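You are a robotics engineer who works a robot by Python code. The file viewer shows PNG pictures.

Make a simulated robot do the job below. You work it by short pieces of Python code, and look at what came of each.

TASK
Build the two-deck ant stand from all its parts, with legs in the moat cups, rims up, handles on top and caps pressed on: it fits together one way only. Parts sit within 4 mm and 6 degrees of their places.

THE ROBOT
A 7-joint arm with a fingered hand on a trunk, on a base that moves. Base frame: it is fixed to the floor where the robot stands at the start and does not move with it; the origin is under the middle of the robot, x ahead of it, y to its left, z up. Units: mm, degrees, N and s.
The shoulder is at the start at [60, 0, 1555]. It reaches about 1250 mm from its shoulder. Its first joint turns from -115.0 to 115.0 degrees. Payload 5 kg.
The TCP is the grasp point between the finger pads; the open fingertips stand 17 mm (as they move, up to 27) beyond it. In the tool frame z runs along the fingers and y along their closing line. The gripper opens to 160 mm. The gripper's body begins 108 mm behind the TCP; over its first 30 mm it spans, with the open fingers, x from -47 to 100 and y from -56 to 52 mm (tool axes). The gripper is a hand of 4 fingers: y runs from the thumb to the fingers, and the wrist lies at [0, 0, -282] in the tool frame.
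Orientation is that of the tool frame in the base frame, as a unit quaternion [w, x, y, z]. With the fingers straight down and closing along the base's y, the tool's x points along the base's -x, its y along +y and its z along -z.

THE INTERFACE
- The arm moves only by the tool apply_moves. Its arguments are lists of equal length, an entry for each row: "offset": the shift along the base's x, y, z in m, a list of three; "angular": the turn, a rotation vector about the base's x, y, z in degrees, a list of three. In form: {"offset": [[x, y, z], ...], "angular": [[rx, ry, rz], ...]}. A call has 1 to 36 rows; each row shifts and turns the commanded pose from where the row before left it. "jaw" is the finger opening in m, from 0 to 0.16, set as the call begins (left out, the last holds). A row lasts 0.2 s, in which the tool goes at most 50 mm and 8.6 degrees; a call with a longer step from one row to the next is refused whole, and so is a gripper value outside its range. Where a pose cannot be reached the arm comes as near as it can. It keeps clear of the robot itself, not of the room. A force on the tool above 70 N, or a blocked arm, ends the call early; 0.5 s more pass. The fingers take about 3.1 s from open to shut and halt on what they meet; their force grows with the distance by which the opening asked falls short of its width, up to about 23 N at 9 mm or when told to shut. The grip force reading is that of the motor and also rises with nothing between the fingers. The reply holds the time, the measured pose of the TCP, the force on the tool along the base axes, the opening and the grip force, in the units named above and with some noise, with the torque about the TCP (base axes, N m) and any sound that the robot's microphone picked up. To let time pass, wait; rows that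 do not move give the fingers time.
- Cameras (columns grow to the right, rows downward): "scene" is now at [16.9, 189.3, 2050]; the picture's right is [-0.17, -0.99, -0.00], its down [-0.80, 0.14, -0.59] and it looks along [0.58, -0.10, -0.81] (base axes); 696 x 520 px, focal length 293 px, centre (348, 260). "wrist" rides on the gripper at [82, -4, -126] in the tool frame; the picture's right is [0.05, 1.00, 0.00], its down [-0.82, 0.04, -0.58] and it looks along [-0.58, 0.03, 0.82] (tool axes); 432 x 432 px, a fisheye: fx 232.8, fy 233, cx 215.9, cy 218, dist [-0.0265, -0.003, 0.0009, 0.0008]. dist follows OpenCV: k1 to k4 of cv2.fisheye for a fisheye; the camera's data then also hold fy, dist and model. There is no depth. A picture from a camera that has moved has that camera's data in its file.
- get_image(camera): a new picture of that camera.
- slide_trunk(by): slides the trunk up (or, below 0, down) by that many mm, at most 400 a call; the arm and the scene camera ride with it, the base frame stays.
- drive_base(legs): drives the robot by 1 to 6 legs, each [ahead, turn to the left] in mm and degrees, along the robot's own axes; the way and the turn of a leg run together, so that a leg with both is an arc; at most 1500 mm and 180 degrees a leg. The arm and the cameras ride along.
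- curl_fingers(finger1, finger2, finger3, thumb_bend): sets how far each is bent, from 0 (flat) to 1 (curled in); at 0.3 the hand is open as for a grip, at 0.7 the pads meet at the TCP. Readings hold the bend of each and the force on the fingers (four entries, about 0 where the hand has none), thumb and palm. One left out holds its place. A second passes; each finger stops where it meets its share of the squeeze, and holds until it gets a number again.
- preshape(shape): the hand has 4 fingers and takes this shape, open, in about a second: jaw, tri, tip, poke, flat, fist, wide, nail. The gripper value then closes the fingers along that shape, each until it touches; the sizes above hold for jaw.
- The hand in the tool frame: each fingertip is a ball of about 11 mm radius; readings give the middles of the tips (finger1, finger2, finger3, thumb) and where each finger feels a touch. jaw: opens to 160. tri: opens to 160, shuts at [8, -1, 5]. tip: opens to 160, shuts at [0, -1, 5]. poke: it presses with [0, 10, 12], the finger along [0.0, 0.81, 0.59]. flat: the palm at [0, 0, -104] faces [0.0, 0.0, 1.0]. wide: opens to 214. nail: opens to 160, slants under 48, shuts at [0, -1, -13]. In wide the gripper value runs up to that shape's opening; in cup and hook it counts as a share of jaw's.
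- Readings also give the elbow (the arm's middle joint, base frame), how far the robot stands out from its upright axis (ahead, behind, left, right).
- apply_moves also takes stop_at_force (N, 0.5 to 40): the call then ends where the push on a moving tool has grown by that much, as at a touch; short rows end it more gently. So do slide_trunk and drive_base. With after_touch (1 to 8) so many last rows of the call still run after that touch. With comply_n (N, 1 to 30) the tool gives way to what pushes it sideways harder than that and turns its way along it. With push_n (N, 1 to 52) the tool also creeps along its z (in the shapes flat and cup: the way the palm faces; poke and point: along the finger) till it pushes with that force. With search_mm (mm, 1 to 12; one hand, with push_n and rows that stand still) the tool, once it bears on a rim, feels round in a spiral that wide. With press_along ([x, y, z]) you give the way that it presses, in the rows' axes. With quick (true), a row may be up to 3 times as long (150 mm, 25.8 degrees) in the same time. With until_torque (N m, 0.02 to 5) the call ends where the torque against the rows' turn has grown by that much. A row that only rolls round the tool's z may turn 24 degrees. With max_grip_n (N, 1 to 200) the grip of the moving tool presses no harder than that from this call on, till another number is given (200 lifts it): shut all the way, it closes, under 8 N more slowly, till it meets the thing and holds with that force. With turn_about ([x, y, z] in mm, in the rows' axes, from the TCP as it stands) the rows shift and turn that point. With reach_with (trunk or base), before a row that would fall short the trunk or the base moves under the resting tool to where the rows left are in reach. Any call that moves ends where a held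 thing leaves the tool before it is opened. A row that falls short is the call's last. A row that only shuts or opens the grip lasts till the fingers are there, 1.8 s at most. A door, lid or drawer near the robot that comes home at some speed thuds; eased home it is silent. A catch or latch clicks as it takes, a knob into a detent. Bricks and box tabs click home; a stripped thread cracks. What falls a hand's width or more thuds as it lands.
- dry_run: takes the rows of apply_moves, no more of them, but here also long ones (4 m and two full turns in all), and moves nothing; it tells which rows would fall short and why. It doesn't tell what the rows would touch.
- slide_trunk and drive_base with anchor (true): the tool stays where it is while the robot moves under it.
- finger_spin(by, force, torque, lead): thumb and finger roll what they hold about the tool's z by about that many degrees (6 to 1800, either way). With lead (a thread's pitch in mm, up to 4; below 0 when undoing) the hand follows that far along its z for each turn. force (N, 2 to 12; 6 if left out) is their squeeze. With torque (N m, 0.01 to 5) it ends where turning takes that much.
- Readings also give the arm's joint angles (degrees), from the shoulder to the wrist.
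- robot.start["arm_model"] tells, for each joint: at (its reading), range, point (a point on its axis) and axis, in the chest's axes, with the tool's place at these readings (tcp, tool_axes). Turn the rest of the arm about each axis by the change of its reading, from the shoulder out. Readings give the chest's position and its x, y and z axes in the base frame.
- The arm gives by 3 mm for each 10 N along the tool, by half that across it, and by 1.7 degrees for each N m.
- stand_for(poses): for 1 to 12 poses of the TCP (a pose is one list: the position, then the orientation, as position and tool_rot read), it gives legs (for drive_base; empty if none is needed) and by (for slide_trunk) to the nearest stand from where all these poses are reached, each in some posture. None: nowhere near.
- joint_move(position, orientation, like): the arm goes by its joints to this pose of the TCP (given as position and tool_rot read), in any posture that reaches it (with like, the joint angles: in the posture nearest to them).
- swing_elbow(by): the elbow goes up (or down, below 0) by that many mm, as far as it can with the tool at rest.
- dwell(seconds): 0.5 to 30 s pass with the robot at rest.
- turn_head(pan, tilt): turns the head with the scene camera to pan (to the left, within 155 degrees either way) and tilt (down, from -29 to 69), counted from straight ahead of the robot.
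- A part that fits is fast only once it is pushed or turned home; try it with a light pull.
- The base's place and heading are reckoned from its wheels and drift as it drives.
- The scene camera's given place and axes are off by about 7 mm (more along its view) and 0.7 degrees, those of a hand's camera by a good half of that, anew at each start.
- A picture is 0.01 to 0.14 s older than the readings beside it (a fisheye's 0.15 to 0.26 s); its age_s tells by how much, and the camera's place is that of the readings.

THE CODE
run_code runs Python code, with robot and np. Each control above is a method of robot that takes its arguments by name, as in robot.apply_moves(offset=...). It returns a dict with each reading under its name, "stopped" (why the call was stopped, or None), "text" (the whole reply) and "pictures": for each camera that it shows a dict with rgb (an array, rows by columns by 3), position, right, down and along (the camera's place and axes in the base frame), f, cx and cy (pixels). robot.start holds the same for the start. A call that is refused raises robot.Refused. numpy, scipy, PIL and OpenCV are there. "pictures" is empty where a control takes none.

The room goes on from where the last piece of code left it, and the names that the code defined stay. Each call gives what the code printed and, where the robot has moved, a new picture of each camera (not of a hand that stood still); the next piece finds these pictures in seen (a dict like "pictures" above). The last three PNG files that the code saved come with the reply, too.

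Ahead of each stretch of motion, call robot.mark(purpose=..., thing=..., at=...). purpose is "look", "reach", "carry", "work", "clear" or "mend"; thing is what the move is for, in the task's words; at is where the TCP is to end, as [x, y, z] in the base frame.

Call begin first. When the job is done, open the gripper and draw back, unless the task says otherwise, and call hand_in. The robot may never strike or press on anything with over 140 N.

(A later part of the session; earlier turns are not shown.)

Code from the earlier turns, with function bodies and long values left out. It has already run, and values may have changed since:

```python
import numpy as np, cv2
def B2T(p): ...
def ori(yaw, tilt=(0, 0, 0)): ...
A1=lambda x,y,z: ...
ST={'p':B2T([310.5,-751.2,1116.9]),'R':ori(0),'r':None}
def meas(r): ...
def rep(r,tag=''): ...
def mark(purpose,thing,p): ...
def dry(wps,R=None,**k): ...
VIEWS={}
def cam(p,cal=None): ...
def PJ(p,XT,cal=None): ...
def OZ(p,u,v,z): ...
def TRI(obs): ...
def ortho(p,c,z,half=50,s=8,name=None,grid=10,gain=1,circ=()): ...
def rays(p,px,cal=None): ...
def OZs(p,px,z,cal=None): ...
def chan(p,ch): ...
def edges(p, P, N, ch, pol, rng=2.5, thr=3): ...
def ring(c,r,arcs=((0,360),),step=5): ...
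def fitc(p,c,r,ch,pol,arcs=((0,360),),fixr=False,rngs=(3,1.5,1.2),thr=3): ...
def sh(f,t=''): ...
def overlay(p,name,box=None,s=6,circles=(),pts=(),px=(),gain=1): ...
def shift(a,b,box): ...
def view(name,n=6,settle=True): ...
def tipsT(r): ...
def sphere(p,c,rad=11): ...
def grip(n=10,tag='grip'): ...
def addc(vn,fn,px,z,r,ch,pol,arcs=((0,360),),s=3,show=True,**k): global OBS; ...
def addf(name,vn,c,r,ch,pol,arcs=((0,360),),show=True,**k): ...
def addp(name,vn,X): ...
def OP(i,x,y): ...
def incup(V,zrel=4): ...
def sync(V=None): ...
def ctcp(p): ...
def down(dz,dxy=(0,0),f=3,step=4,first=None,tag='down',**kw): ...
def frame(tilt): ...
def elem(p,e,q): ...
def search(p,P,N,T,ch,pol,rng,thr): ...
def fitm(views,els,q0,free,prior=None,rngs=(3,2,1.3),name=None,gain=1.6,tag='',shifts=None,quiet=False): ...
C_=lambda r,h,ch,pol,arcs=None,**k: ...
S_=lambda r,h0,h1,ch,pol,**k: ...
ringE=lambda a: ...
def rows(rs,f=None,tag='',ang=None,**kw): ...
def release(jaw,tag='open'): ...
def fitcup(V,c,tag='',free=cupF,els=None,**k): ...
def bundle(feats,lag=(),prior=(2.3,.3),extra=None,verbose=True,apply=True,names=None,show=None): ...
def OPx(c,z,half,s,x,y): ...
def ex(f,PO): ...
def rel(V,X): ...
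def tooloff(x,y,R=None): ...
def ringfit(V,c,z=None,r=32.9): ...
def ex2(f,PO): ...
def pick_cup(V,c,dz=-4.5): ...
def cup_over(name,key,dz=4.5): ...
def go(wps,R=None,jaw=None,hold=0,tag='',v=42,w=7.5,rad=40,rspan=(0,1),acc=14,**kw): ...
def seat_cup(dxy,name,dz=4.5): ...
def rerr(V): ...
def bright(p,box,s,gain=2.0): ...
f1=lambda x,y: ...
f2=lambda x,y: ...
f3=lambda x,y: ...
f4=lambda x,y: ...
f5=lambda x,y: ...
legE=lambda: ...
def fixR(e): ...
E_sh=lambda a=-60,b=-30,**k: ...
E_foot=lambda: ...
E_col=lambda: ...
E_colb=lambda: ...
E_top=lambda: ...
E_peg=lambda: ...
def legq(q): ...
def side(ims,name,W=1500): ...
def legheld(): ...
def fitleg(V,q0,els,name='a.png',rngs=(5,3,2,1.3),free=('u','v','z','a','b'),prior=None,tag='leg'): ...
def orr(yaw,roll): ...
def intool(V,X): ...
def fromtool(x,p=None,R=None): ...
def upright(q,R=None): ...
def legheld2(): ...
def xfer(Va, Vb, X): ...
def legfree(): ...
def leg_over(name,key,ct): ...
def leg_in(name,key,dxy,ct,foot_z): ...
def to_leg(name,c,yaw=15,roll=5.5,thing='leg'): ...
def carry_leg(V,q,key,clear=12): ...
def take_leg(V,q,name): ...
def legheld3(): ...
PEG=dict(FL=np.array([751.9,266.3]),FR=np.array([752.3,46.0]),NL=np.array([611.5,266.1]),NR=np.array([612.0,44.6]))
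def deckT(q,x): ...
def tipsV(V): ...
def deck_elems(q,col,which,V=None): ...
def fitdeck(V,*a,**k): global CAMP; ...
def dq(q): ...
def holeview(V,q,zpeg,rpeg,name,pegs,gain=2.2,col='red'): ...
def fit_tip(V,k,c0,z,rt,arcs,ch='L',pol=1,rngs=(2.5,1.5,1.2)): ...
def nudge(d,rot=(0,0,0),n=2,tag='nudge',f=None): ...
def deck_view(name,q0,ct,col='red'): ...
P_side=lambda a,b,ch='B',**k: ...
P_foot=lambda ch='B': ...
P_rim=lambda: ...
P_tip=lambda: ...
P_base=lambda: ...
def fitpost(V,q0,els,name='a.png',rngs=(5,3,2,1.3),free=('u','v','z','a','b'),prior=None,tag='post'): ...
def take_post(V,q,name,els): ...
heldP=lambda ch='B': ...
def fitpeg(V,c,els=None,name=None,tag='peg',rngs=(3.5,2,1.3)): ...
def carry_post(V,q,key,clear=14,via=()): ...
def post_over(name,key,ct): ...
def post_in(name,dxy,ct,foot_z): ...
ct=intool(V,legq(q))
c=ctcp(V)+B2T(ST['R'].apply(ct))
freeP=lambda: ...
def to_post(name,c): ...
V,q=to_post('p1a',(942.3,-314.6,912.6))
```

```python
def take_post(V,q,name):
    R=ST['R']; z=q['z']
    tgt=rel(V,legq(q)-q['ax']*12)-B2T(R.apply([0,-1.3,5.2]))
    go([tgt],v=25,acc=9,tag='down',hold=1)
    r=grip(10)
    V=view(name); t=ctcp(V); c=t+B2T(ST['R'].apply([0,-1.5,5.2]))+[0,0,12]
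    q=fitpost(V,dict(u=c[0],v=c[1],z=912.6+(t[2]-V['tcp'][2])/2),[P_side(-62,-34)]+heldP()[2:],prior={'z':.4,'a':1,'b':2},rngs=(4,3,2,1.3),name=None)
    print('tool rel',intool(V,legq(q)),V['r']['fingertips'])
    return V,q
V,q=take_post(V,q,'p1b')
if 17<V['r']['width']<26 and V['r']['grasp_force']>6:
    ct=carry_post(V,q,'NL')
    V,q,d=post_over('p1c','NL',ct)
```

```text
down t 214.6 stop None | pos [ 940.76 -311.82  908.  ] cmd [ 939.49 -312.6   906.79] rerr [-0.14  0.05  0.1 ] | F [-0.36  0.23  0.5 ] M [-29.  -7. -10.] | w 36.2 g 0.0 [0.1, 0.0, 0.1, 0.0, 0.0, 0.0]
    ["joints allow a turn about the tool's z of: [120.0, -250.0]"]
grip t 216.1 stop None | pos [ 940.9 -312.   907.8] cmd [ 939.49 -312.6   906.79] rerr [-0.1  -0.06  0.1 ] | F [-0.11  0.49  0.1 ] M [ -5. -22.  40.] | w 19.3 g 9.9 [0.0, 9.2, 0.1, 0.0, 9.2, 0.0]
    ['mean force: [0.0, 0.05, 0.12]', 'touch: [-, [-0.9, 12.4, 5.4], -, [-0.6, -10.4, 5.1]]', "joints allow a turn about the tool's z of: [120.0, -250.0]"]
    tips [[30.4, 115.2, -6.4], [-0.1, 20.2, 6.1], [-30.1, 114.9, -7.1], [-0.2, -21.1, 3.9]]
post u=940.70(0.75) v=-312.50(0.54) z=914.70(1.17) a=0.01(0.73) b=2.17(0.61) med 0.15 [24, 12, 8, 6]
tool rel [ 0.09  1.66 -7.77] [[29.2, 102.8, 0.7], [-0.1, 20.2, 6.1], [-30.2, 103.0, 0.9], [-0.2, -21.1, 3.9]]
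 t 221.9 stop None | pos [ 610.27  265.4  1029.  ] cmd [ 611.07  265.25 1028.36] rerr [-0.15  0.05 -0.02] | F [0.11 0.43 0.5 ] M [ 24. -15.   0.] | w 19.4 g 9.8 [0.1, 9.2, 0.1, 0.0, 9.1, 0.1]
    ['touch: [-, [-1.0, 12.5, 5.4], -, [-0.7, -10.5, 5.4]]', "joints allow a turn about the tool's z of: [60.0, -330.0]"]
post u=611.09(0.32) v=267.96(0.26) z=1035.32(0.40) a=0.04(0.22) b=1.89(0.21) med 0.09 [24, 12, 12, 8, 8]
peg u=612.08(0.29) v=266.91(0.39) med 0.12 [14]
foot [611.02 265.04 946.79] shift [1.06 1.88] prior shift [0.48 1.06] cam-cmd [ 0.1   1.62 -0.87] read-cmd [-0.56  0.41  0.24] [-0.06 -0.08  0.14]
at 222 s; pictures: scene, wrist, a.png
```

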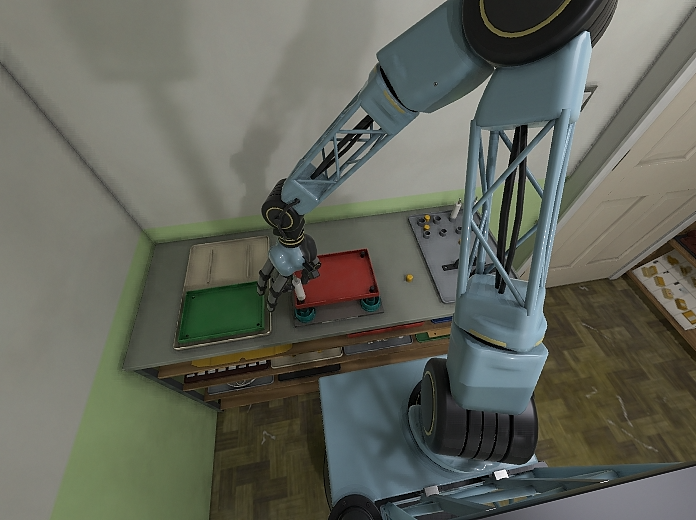

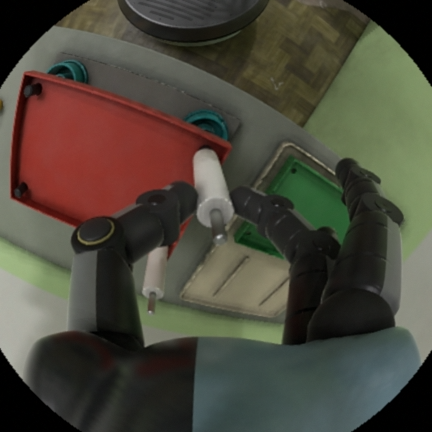

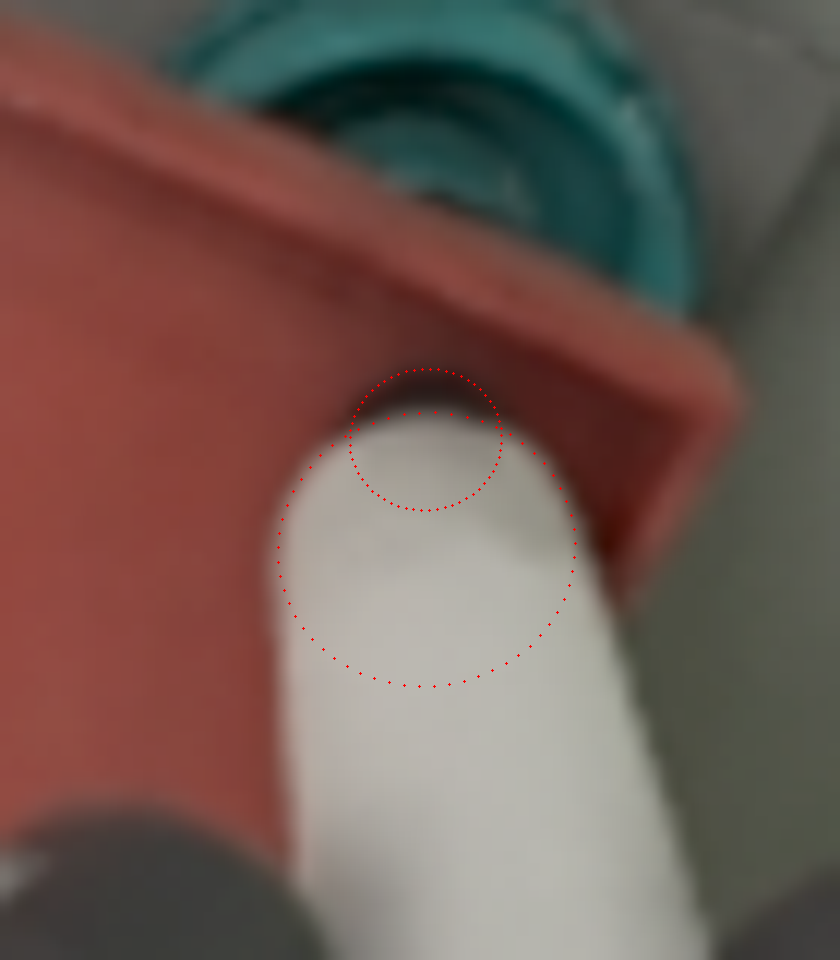

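```python
def post_in(name,dxy,ct,foot_z):
    z0=ST['p'][2]; gap=foot_z-934
    rs=[[dxy[0],dxy[1],-2]]+[[0,0,-(gap-5)/2]]*2+[[0,0,-2]]*4+[[0,0,-4]]*3+[[0,0,-2]]*2+[[0,0,-1.2]]*4
    r=rows(rs,f=4)
    V=view(name); c=ctcp(V)+B2T(ST['R'].apply(ct))
    q=fitpost(V,dict(u=c[0],v=c[1],z=c[2]),heldP(),prior={'z':.3},name=None,rngs=(3.5,2,1.3))
    print('foot',q['foot'],'mean F',V['r']['mean force'],'cam-cmd',ctcp(V)-ST['p'],'read-cmd',V['tcp']-ST['p'])
    bright(V,(160,115,270,255),7,1.4).save('a.png'); return V,q
ct=intool(V,legq(q))
V,q=post_in('p1d',(1.0,1.5),ct,q['foot'][2])
qq=fitpost([VIEWS['p1c'],V],dict(u=752,v=266,z=1003),[P_side(-60,-6),P_rim(),P_base()],free=('u','v','z'),name=None,tag='FL post')
```

```text
t 225.3 stop stopped in row 12: the force on the tool changed by as much as was asked; the commanded pose now lies on the row's line, as far along as the tool got | pos [609.74 266.82 999.8 ] cmd [612.07 266.75 999.8 ] rerr [-0.1  -0.06  0.1 ] | F [-0.18 -0.55  0.4 ] M [-2. 10. 10.] | w 19.5 g 9.9 [0.1, 10.2, 0.1, 0.0, 10.4, 0.1]
    ['touch: [-, [-1.0, 12.8, 4.9], -, [-0.5, -11.2, 5.2]]', "joints allow a turn about the tool's z of: [60.0, -330.0]", "stopped in row 12: the force on the tool changed by as much as was asked; the commanded pose now lies on the row's line, as far along as the tool got"]
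post u=610.92(0.28) v=269.02(0.23) z=1006.54(0.33) a=0.33(0.24) b=1.84(0.21) med 0.12 [24, 12, 12, 8, 6]
foot [610.41 266.17 918.01] mean F [0.06, -0.5, 0.47] cam-cmd [-1.39  1.   -1.15] read-cmd [-2.33  0.06  0.  ]
FL post u=749.40(2.73) v=267.04(0.61) z=1006.57(1.80) med 0.31 [23, 14, 8, 22, 10, 8]
at 226 s; pictures: scene, wrist, a.png
```

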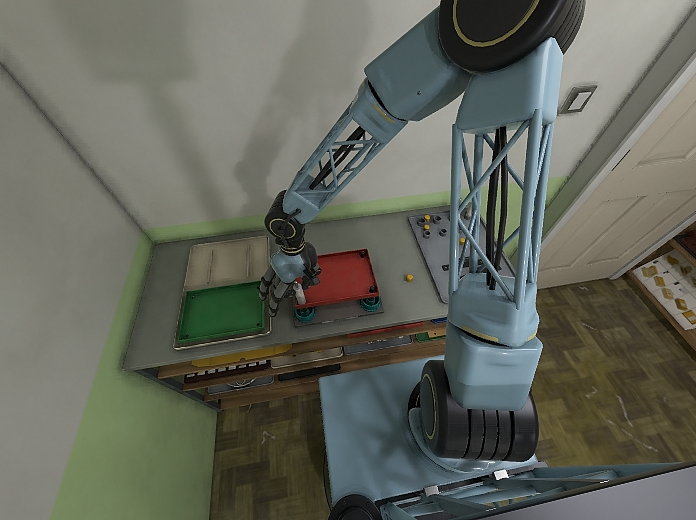

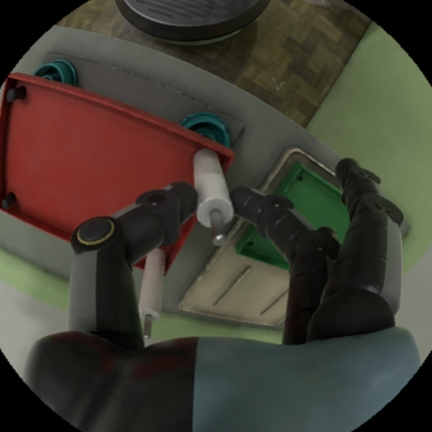

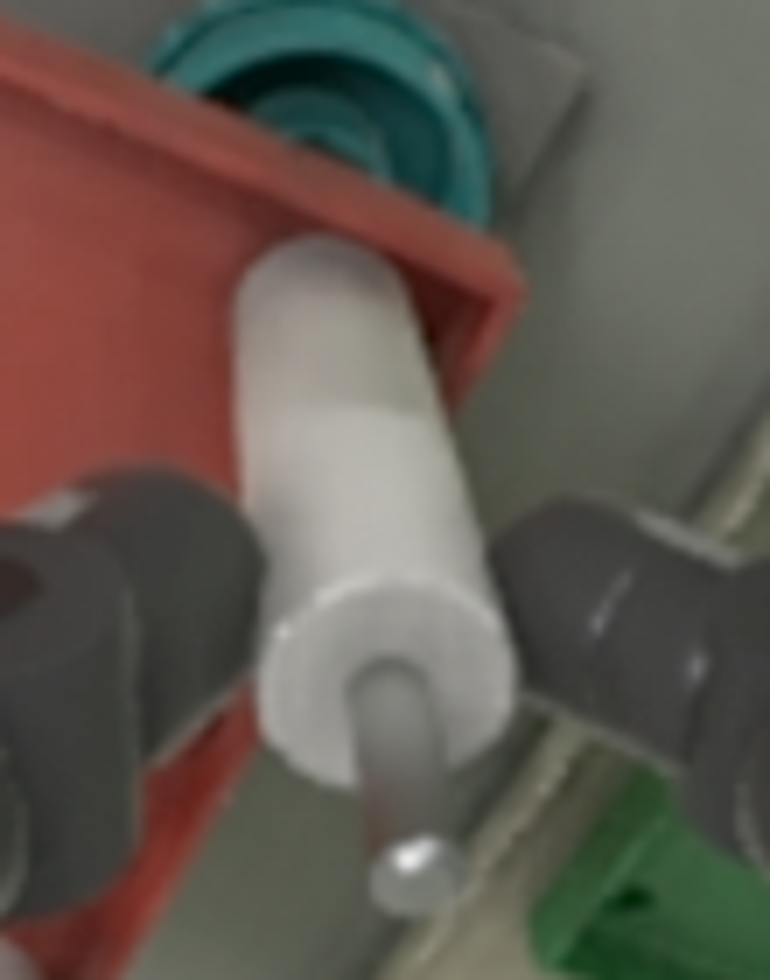

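```python
ST['p']=ST['p']+[-0.8,0.3,0]
V,q=to_post('p2a',(942.0,-384.2,912.6))
```

```text
open t 227.4 stop None | pos [609.81 266.94 999.6 ] cmd [611.27 267.05 999.8 ] rerr [-0.1  -0.06  0.1 ] | F [0.14 0.75 0.9 ] M [ 0.  0. 20.] | w 37.8 g 0.0 [0.0, 0.0, 0.0, 0.0, 0.1, 0.0]
    ['mean force: [-0.05, -0.13, 0.61]', "joints allow a turn about the tool's z of: [60.0, -330.0]"]
 t 232.7 stop None | pos [ 942.54 -386.9   961.7 ] cmd [ 942.  -383.7  962.6] rerr [-0.14  0.05  0.1 ] | F [-0.29 -0.07  0.2 ] M [-40. -50.  10.] | w 37.8 g 0.0 [0.1, 0.0, 0.1, 0.0, 0.1, 0.0]
    ["joints allow a turn about the tool's z of: [120.0, -240.0]"]
post u=942.09(0.32) v=-382.82(0.27) z=912.73(0.53) a=0.20(0.70) b=0.01(0.50) med 0.11 [24, 14, 8]
cam-cmd [ 0.56 -1.93  0.43] read-cmd [ 0.59 -2.98 -0.8 ] [-0.11 -0.07  0.06]
at 233 s; pictures: scene, wrist, a.png
```

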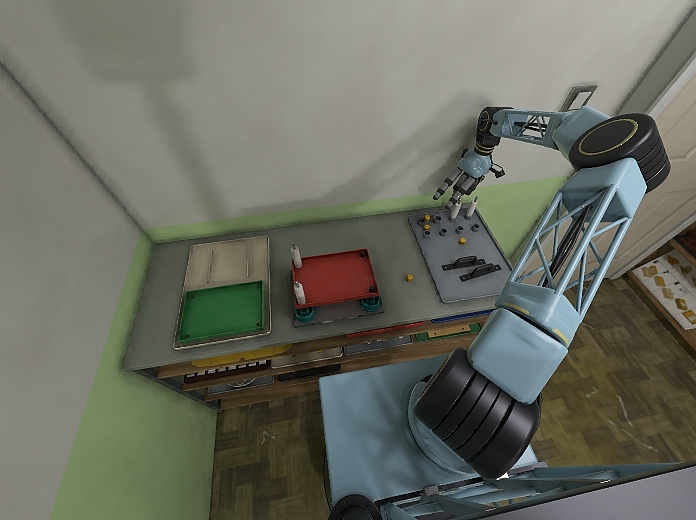

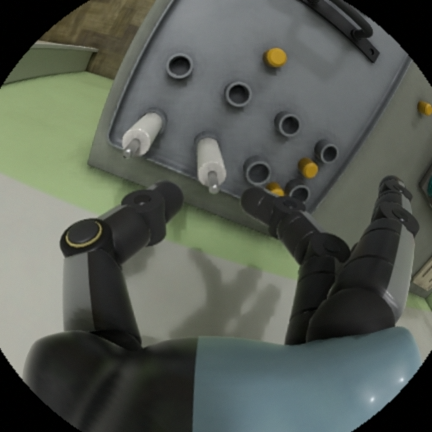

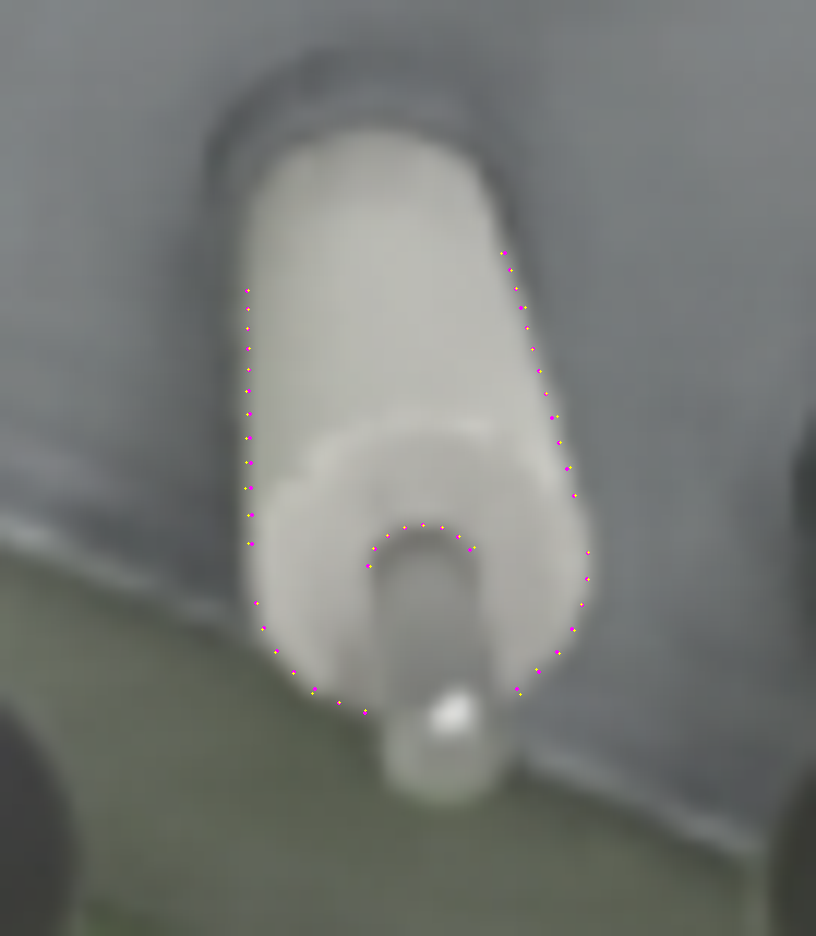

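```python
def rel(V,X,k=.4):
    true=(ctcp(V)+V['tcp'])/2
    return np.array(X)-(ctcp(V)-true)-k*(true-V['cmd'][0])
V,q=take_post(V,q,'p2b')
if 17<V['r']['width']<26 and V['r']['grasp_force']>6:
    ct=carry_post(V,q,'FR')
    V,q,d=post_over('p2c','FR',ct)
```

```text
down t 234.5 stop None | pos [ 940.73 -383.    903.8 ] cmd [ 941.45 -381.56  905.47] rerr [-0.1  -0.06  0.1 ] | F [-0.59 -0.13 -0.2 ] M [ -4.  20. -20.] | w 37.8 g 0.1 [0.0, 0.1, 0.1, 0.0, 0.0, 0.1]
    ["joints allow a turn about the tool's z of: [120.0, -240.0]"]
grip t 236.2 stop None | pos [ 940.51 -382.95  903.9 ] cmd [ 941.45 -381.56  905.47] rerr [-0.1  -0.06  0.1 ] | F [ 0.03  0.31 -0.7 ] M [ 21. -47.  10.] | w 19.8 g 10.2 [0.0, 8.9, 0.0, 0.1, 9.1, 0.0]
    ['mean force: [0.1, 0.18, 0.29]', 'touch: [-, [-1.8, 12.2, 6.7], -, [0.4, -11.9, 4.8]]', "joints allow a turn about the tool's z of: [120.0, -240.0]"]
    tips [[30.3, 110.7, -4.3], [-0.3, 19.2, 5.9], [-30.7, 111.4, -4.1], [0.2, -22.0, 3.9]]
post u=940.73(0.78) v=-385.67(0.52) z=914.15(1.15) a=1.25(1.03) b=-0.95(0.71) med 0.13 [24, 12, 8, 6]
tool rel [  1.01   0.03 -10.6 ] [[29.8, 99.4, 2.5], [-0.3, 19.2, 5.9], [-30.4, 99.5, 2.2], [0.2, -22.0, 3.9]]
 t 240.9 stop None | pos [ 751.76   48.86 1026.6 ] cmd [ 753.16   48.5  1027.08] rerr [-0.14  0.05  0.1 ] | F [-0.02 -0.82 -0.9 ] M [ 0.  0. 30.] | w 19.4 g 9.5 [0.0, 8.9, 0.0, 0.1, 9.0, 0.0]
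    ['touch: [-, [-0.9, 11.4, 6.5], -, [-0.2, -11.4, 5.3]]', "joints allow a turn about the tool's z of: [90.0, -300.0]"]
post u=753.08(0.32) v=46.48(0.25) z=1037.99(0.40) a=1.08(0.22) b=-1.09(0.21) med 0.16 [24, 12, 12, 8, 7]
peg u=752.18(0.28) v=45.91(0.41) med 0.06 [14]
foot [751.41  48.16 949.44] shift [ 0.77 -2.25] prior shift [ 0.89 -2.16] cam-cmd [ 0.29 -0.96  0.3 ] read-cmd [-1.28  0.28 -0.28] [0.01 0.05 0.13]
at 241 s; pictures: scene, wrist, a.png
```

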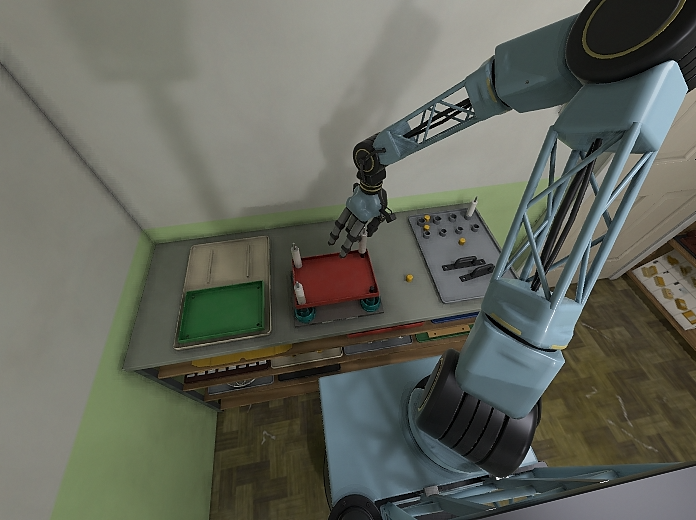

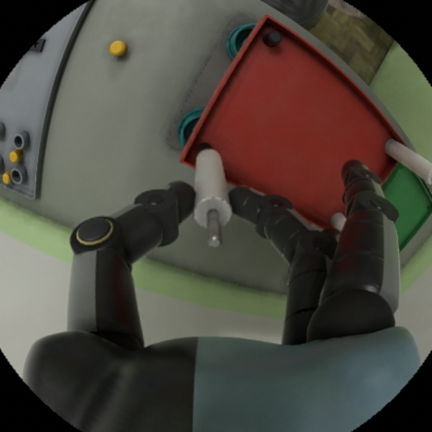

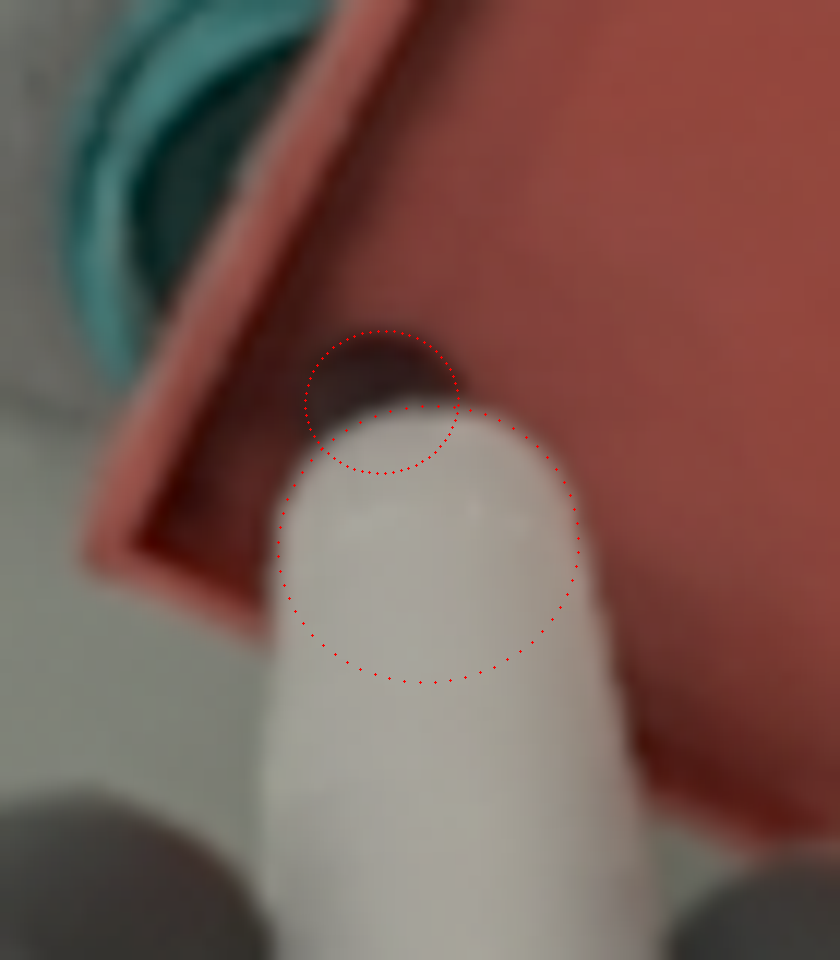

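```python
ct=intool(V,legq(q))
V,q=post_in('p2d',(0.5,-2.0),ct,q['foot'][2]-1.5)
```

```text
t 244.3 stop stopped in row 12: the force on the tool changed by as much as was asked; the commanded pose now lies on the row's line, as far along as the tool got | pos [753.54  45.99 996.1 ] cmd [753.66  46.5  996.1 ] rerr [-0.1  -0.06  0.1 ] | F [-0.44 -0.31  0.7 ] M [ 38. -32.  20.] | w 19.6 g 10.1 [0.0, 9.4, 0.1, 0.1, 9.3, 0.0]
    ['touch: [-, [-1.0, 12.4, 5.5], -, [-0.7, -10.7, 4.5]]', "joints allow a turn about the tool's z of: [90.0, -300.0]", "stopped in row 12: the force on the tool changed by as much as was asked; the commanded pose now lies on the row's line, as far along as the tool got"]
post u=751.26(0.29) v=45.95(0.23) z=1006.65(0.30) a=0.53(0.23) b=0.83(0.20) med 0.16 [24, 12, 12, 8, 10]
foot [750.44  44.67 918.09] mean F [0.34, 0.43, 0.82] cam-cmd [-1.61 -0.85 -0.08] read-cmd [-0.12 -0.52  0.  ]
at 246 s; pictures: scene, wrist, a.png
```

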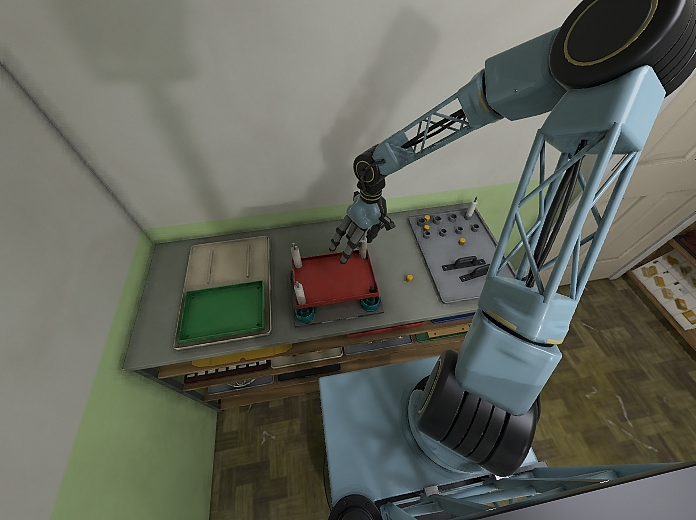

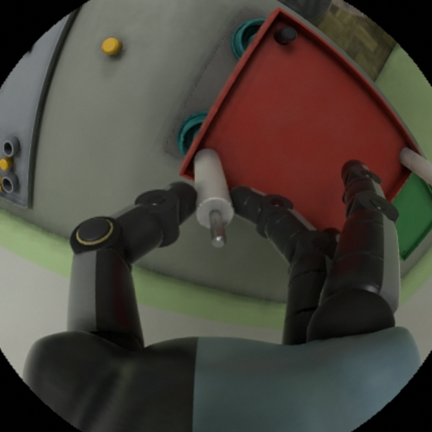

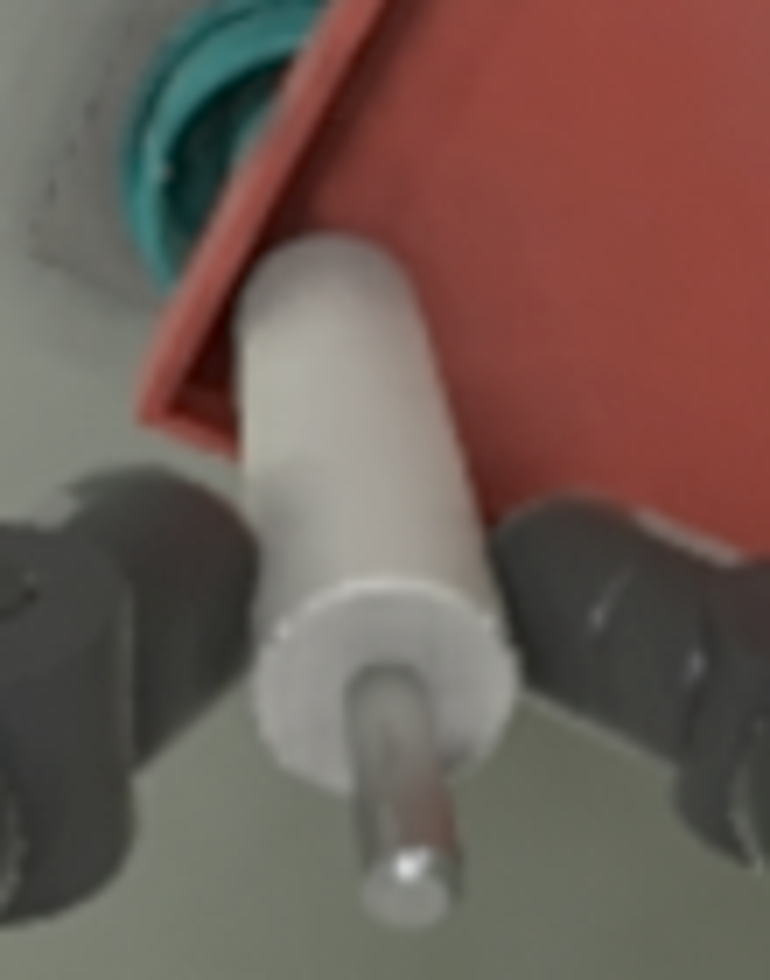

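```python
V,q=to_post('p3a',(942.0,-453.5,912.6))
```

```text
open t 247.2 stop None | pos [753.66  45.91 995.9 ] cmd [753.66  46.5  996.1 ] rerr [-0.1  -0.06  0.1 ] | F [-0.64 -0.35  0.3 ] M [-23. -36. -30.] | w 39.2 g 0.1 [0.0, 0.0, 0.0, 0.1, 0.1, 0.0]
    ['mean force: [0.05, 0.01, 0.51]', "joints allow a turn about the tool's z of: [90.0, -300.0]"]
 t 251.5 stop None | pos [ 943.72 -453.49  961.7 ] cmd [ 942.  -453.   962.6] rerr [-0.14  0.05  0.1 ] | F [-0.07  0.29  0.2 ] M [  5.  22. -20.] | w 39.0 g 0.0 [0.0, 0.1, 0.0, 0.0, 0.1, 0.0]
    ["joints allow a turn about the tool's z of: [130.0, -230.0]"]
post u=942.55(0.32) v=-452.84(0.26) z=912.73(0.55) a=0.56(1.19) b=0.33(0.86) med 0.15 [24, 14, 8]
cam-cmd [ 3.1  -0.88 -1.96] read-cmd [ 1.74 -0.59 -1.4 ] [0.05 0.04 0.06]
at 252 s; pictures: scene, wrist, a.png
```

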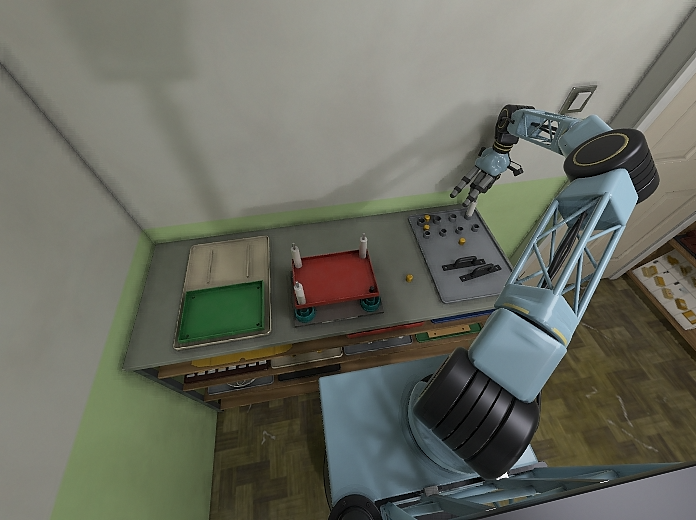

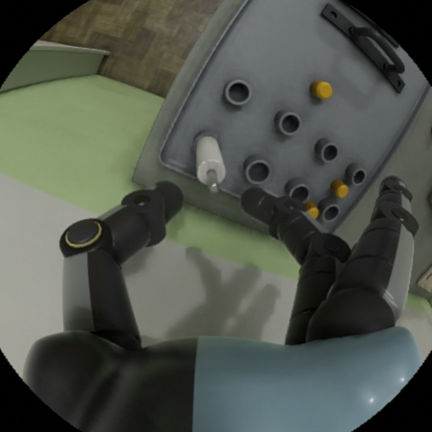

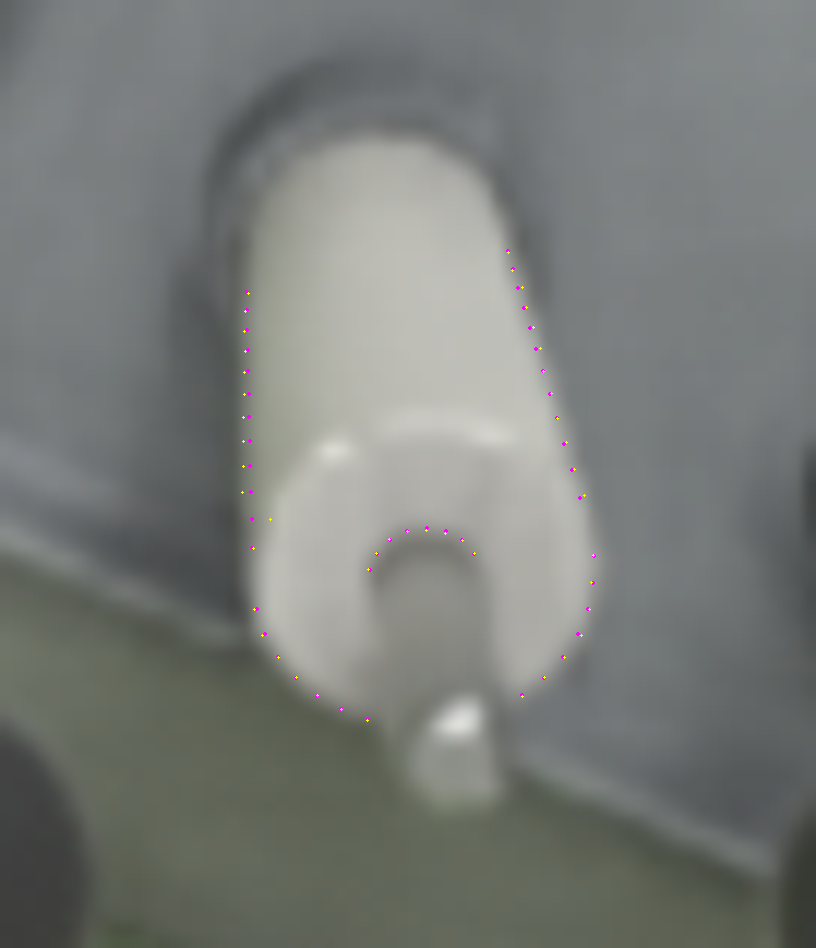

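```python
V,q=take_post(V,q,'p3b')
PEG['NR']=np.array([612.3,45.4])
if 17<V['r']['width']<26 and V['r']['grasp_force']>6:
    ct=carry_post(V,q,'NR')
    V,q,d=post_over('p3c','NR',ct)
```

```text
down t 253.5 stop None | pos [ 941.01 -453.29  905.9 ] cmd [ 940.41 -451.67  906.97] rerr [-0.14  0.05  0.1 ] | F [-0.24  0.15  0.  ] M [20.  4. 10.] | w 39.0 g 0.1 [0.0, 0.0, 0.0, 0.0, 0.1, 0.0]
    ["joints allow a turn about the tool's z of: [130.0, -230.0]"]
grip t 255.2 stop None | pos [ 940.99 -453.19  906.  ] cmd [ 940.41 -451.67  906.97] rerr [-0.1  -0.06  0.1 ] | F [-0.14  0.17  0.4 ] M [ 8. 12. 20.] | w 20.3 g 9.8 [0.0, 8.3, 0.0, 0.0, 8.2, 0.0]
    ['mean force: [0.16, 0.23, 0.18]', 'touch: [-, [-0.3, 12.8, 4.7], -, [0.6, -11.7, 5.0]]', "joints allow a turn about the tool's z of: [130.0, -230.0]"]
    tips [[30.1, 114.6, -6.4], [-0.2, 19.5, 5.8], [-29.5, 113.3, -5.9], [0.4, -21.9, 4.4]]
post u=941.65(0.71) v=-453.86(0.50) z=913.54(1.08) a=0.29(0.78) b=0.19(0.55) med 0.09 [24, 12, 8, 8]
tool rel [ 0.53  0.74 -8.27] [[30.3, 102.0, 0.5], [-0.2, 19.5, 5.8], [-30.0, 102.7, 1.2], [0.4, -21.9, 4.4]]
 t 260.5 stop None | pos [ 612.96   47.27 1027.4 ] cmd [ 612.12   46.61 1029.06] rerr [-0.15  0.05 -0.02] | F [-0.15 -0.24 -0.7 ] M [0. 0. 0.] | w 19.6 g 10.0 [0.0, 8.6, 0.0, 0.1, 8.7, 0.0]
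    ['touch: [-, [-1.5, 11.8, 4.4], -, [-0.9, -12.0, 5.2]]', "joints allow a turn about the tool's z of: [80.0, -310.0]"]
post u=612.88(0.36) v=46.47(0.28) z=1036.80(0.49) a=0.70(0.24) b=0.17(0.21) med 0.09 [24, 12, 12, 8, 9]
peg u=611.76(0.28) v=44.64(0.42) med 0.06 [13]
foot [611.81  46.21 948.23] shift [-0.05 -1.57] prior shift [ 0.49 -0.81] cam-cmd [ 0.63 -0.18 -0.68] read-cmd [ 1.05  1.12 -1.86] [-0.04  0.02  0.14]
at 261 s; pictures: scene, wrist, a.png
```

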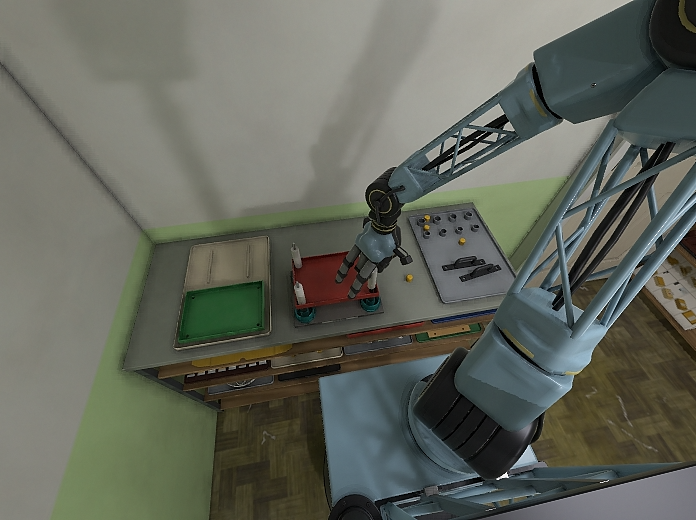

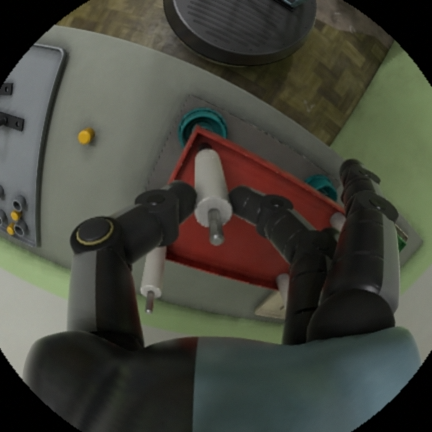

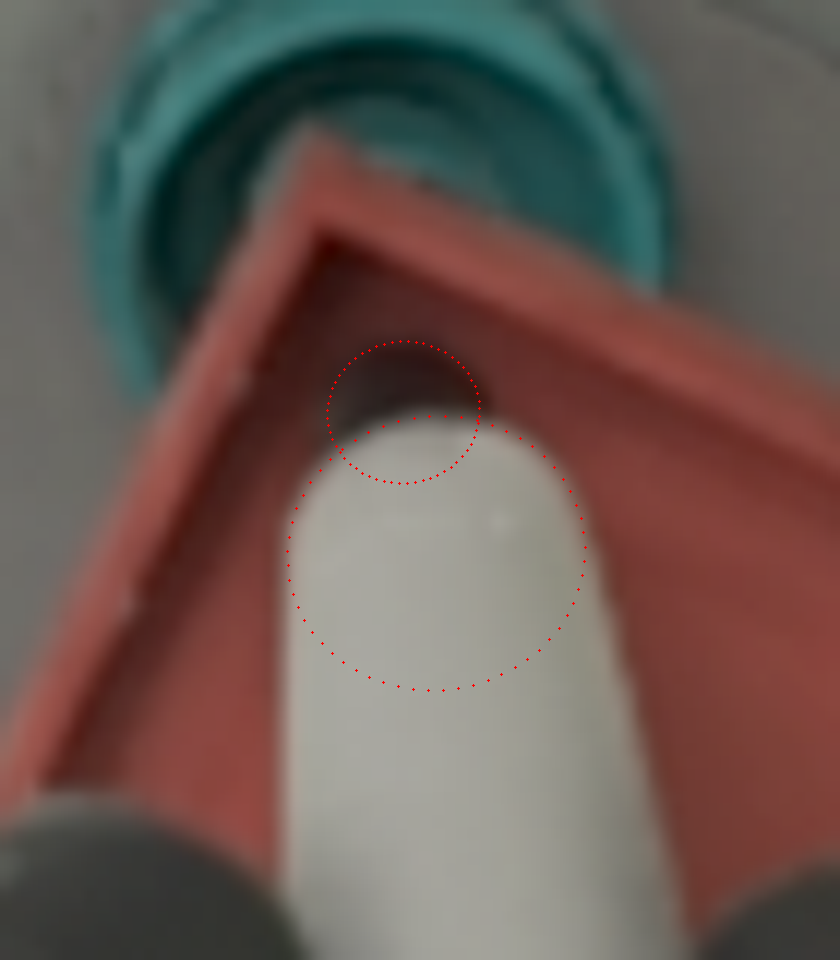

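```python
ct=intool(V,legq(q))
V,q=post_in('p3d',(0.0,-1.3),ct,q['foot'][2]-1.5)
ortho(VIEWS['p0c'],(670,535),849,(125,160),4,'b.png',gain=1.4,grid=20)
```

```text
t 264.1 stop stopped in row 13: the force on the tool changed by as much as was asked; the commanded pose now lies on the row's line, as far along as the tool got | pos [611.96  44.89 998.1 ] cmd [612.12  45.31 998.1 ] rerr [-0.21 -0.1   0.09] | F [-0.24  0.15  1.3 ] M [-10.  -2.  40.] | w 19.5 g 9.9 [0.1, 9.2, 0.0, 0.1, 9.5, 0.1]
    ['touch: [-, [-0.3, 11.6, 4.9], -, [-0.5, -12.2, 4.9]]', "joints allow a turn about the tool's z of: [80.0, -310.0]", "stopped in row 13: the force on the tool changed by as much as was asked; the commanded pose now lies on the row's line, as far along as the tool got"]
post u=612.12(0.28) v=45.37(0.23) z=1005.60(0.34) a=0.57(0.24) b=0.39(0.20) med 0.12 [24, 12, 12, 8, 7]
foot [611.23  44.78 917.03] mean F [-0.18, -0.07, 0.8] cam-cmd [-0.1  -0.21 -0.98] read-cmd [-0.15 -0.42  0.  ]
at 267 s; pictures: scene, wrist, a.png, b.png
```

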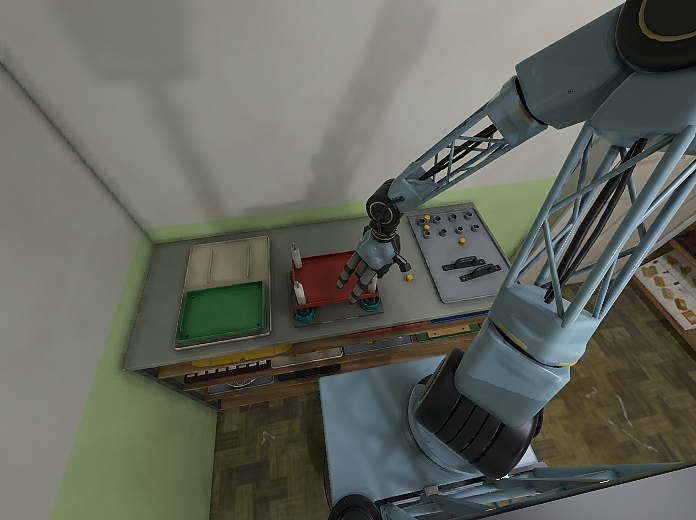

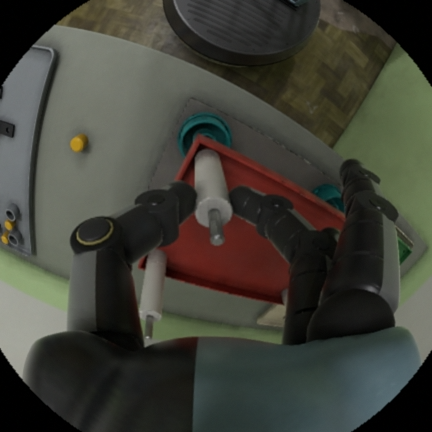

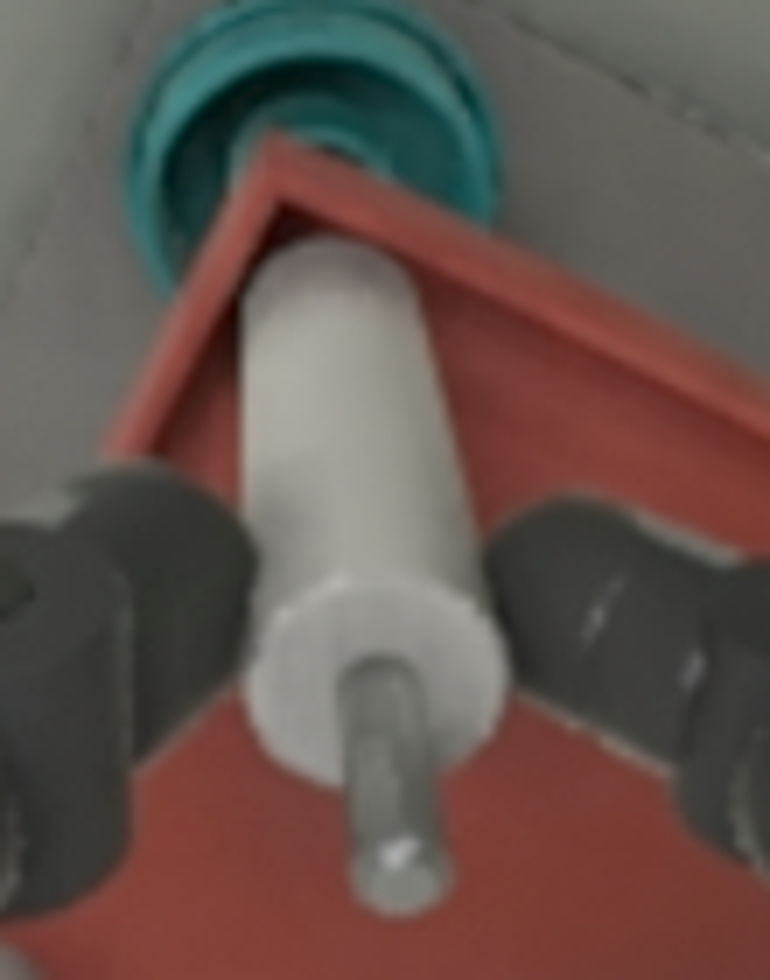

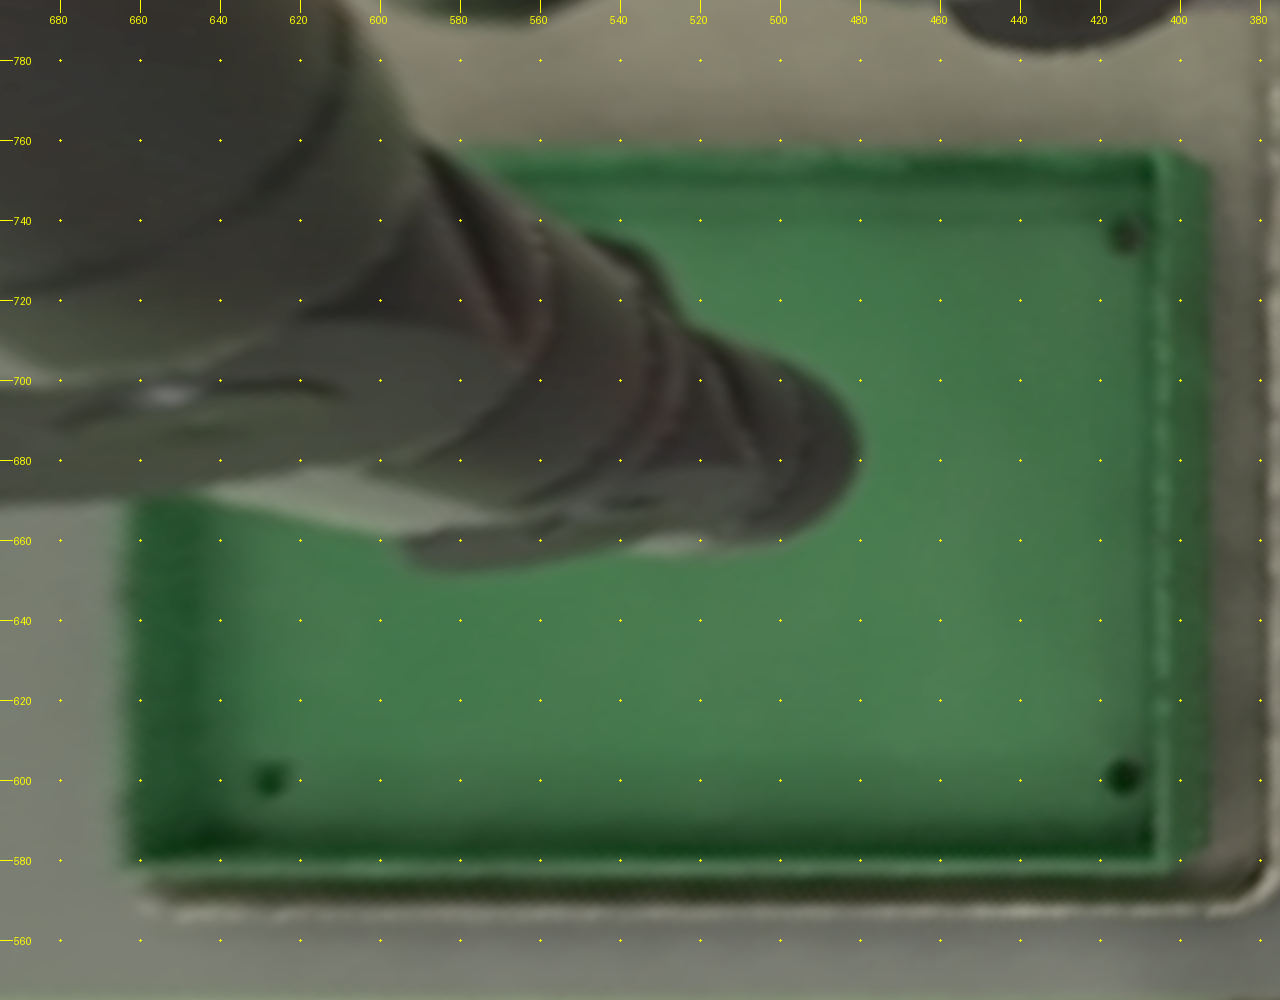

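```python
mark('clear','post',ST['p']+[0,0,60]); release(38)
mark('reach','upper deck',[667,532.5,846])
go([ST['p']+[0,0,70],[668,132,1098]],R=ori(64),rad=35,rspan=(.3,1),w=8)
r=robot.preshape(shape='wide')
V=view('pins',n=10); print(ctcp(V)-ST['p'],V['tcp']-ST['p'],rerr(V)); bright(V,(0,0,432,432),3,1.2).save('a.png')
```

```text
open t 268.6 stop None | pos [611.96  44.89 998.  ] cmd [612.12  45.31 998.1 ] rerr [-0.1  -0.06  0.1 ] | F [ 0.03 -1.94 -0.3 ] M [-36.  23. -10.] | w 37.5 g 0.0 [0.0, 0.0, 0.0, 0.1, 0.0, 0.1]
    ['mean force: [-0.03, 0.09, 0.36]', "joints allow a turn about the tool's z of: [80.0, -310.0]"]
 t 271.1 stop None | pos [ 667.98  131.87 1096.9 ] cmd [ 668.  132. 1098.] rerr [-0.18 -0.14  0.24] | F [-0.52  0.5  -0.9 ] M [-27. -16.  10.] | w 37.5 g 0.2 [0.0, 0.1, 0.0, 0.0, 0.1, 0.1]
    ["joints allow a turn about the tool's z of: [110.0, -280.0]"]
[-0.63 -0.28 -1.13] [-0.12 -0.57 -0.9 ] [-0.12 -0.07 -0.01]
at 273 s; pictures: scene, wrist, a.png
```

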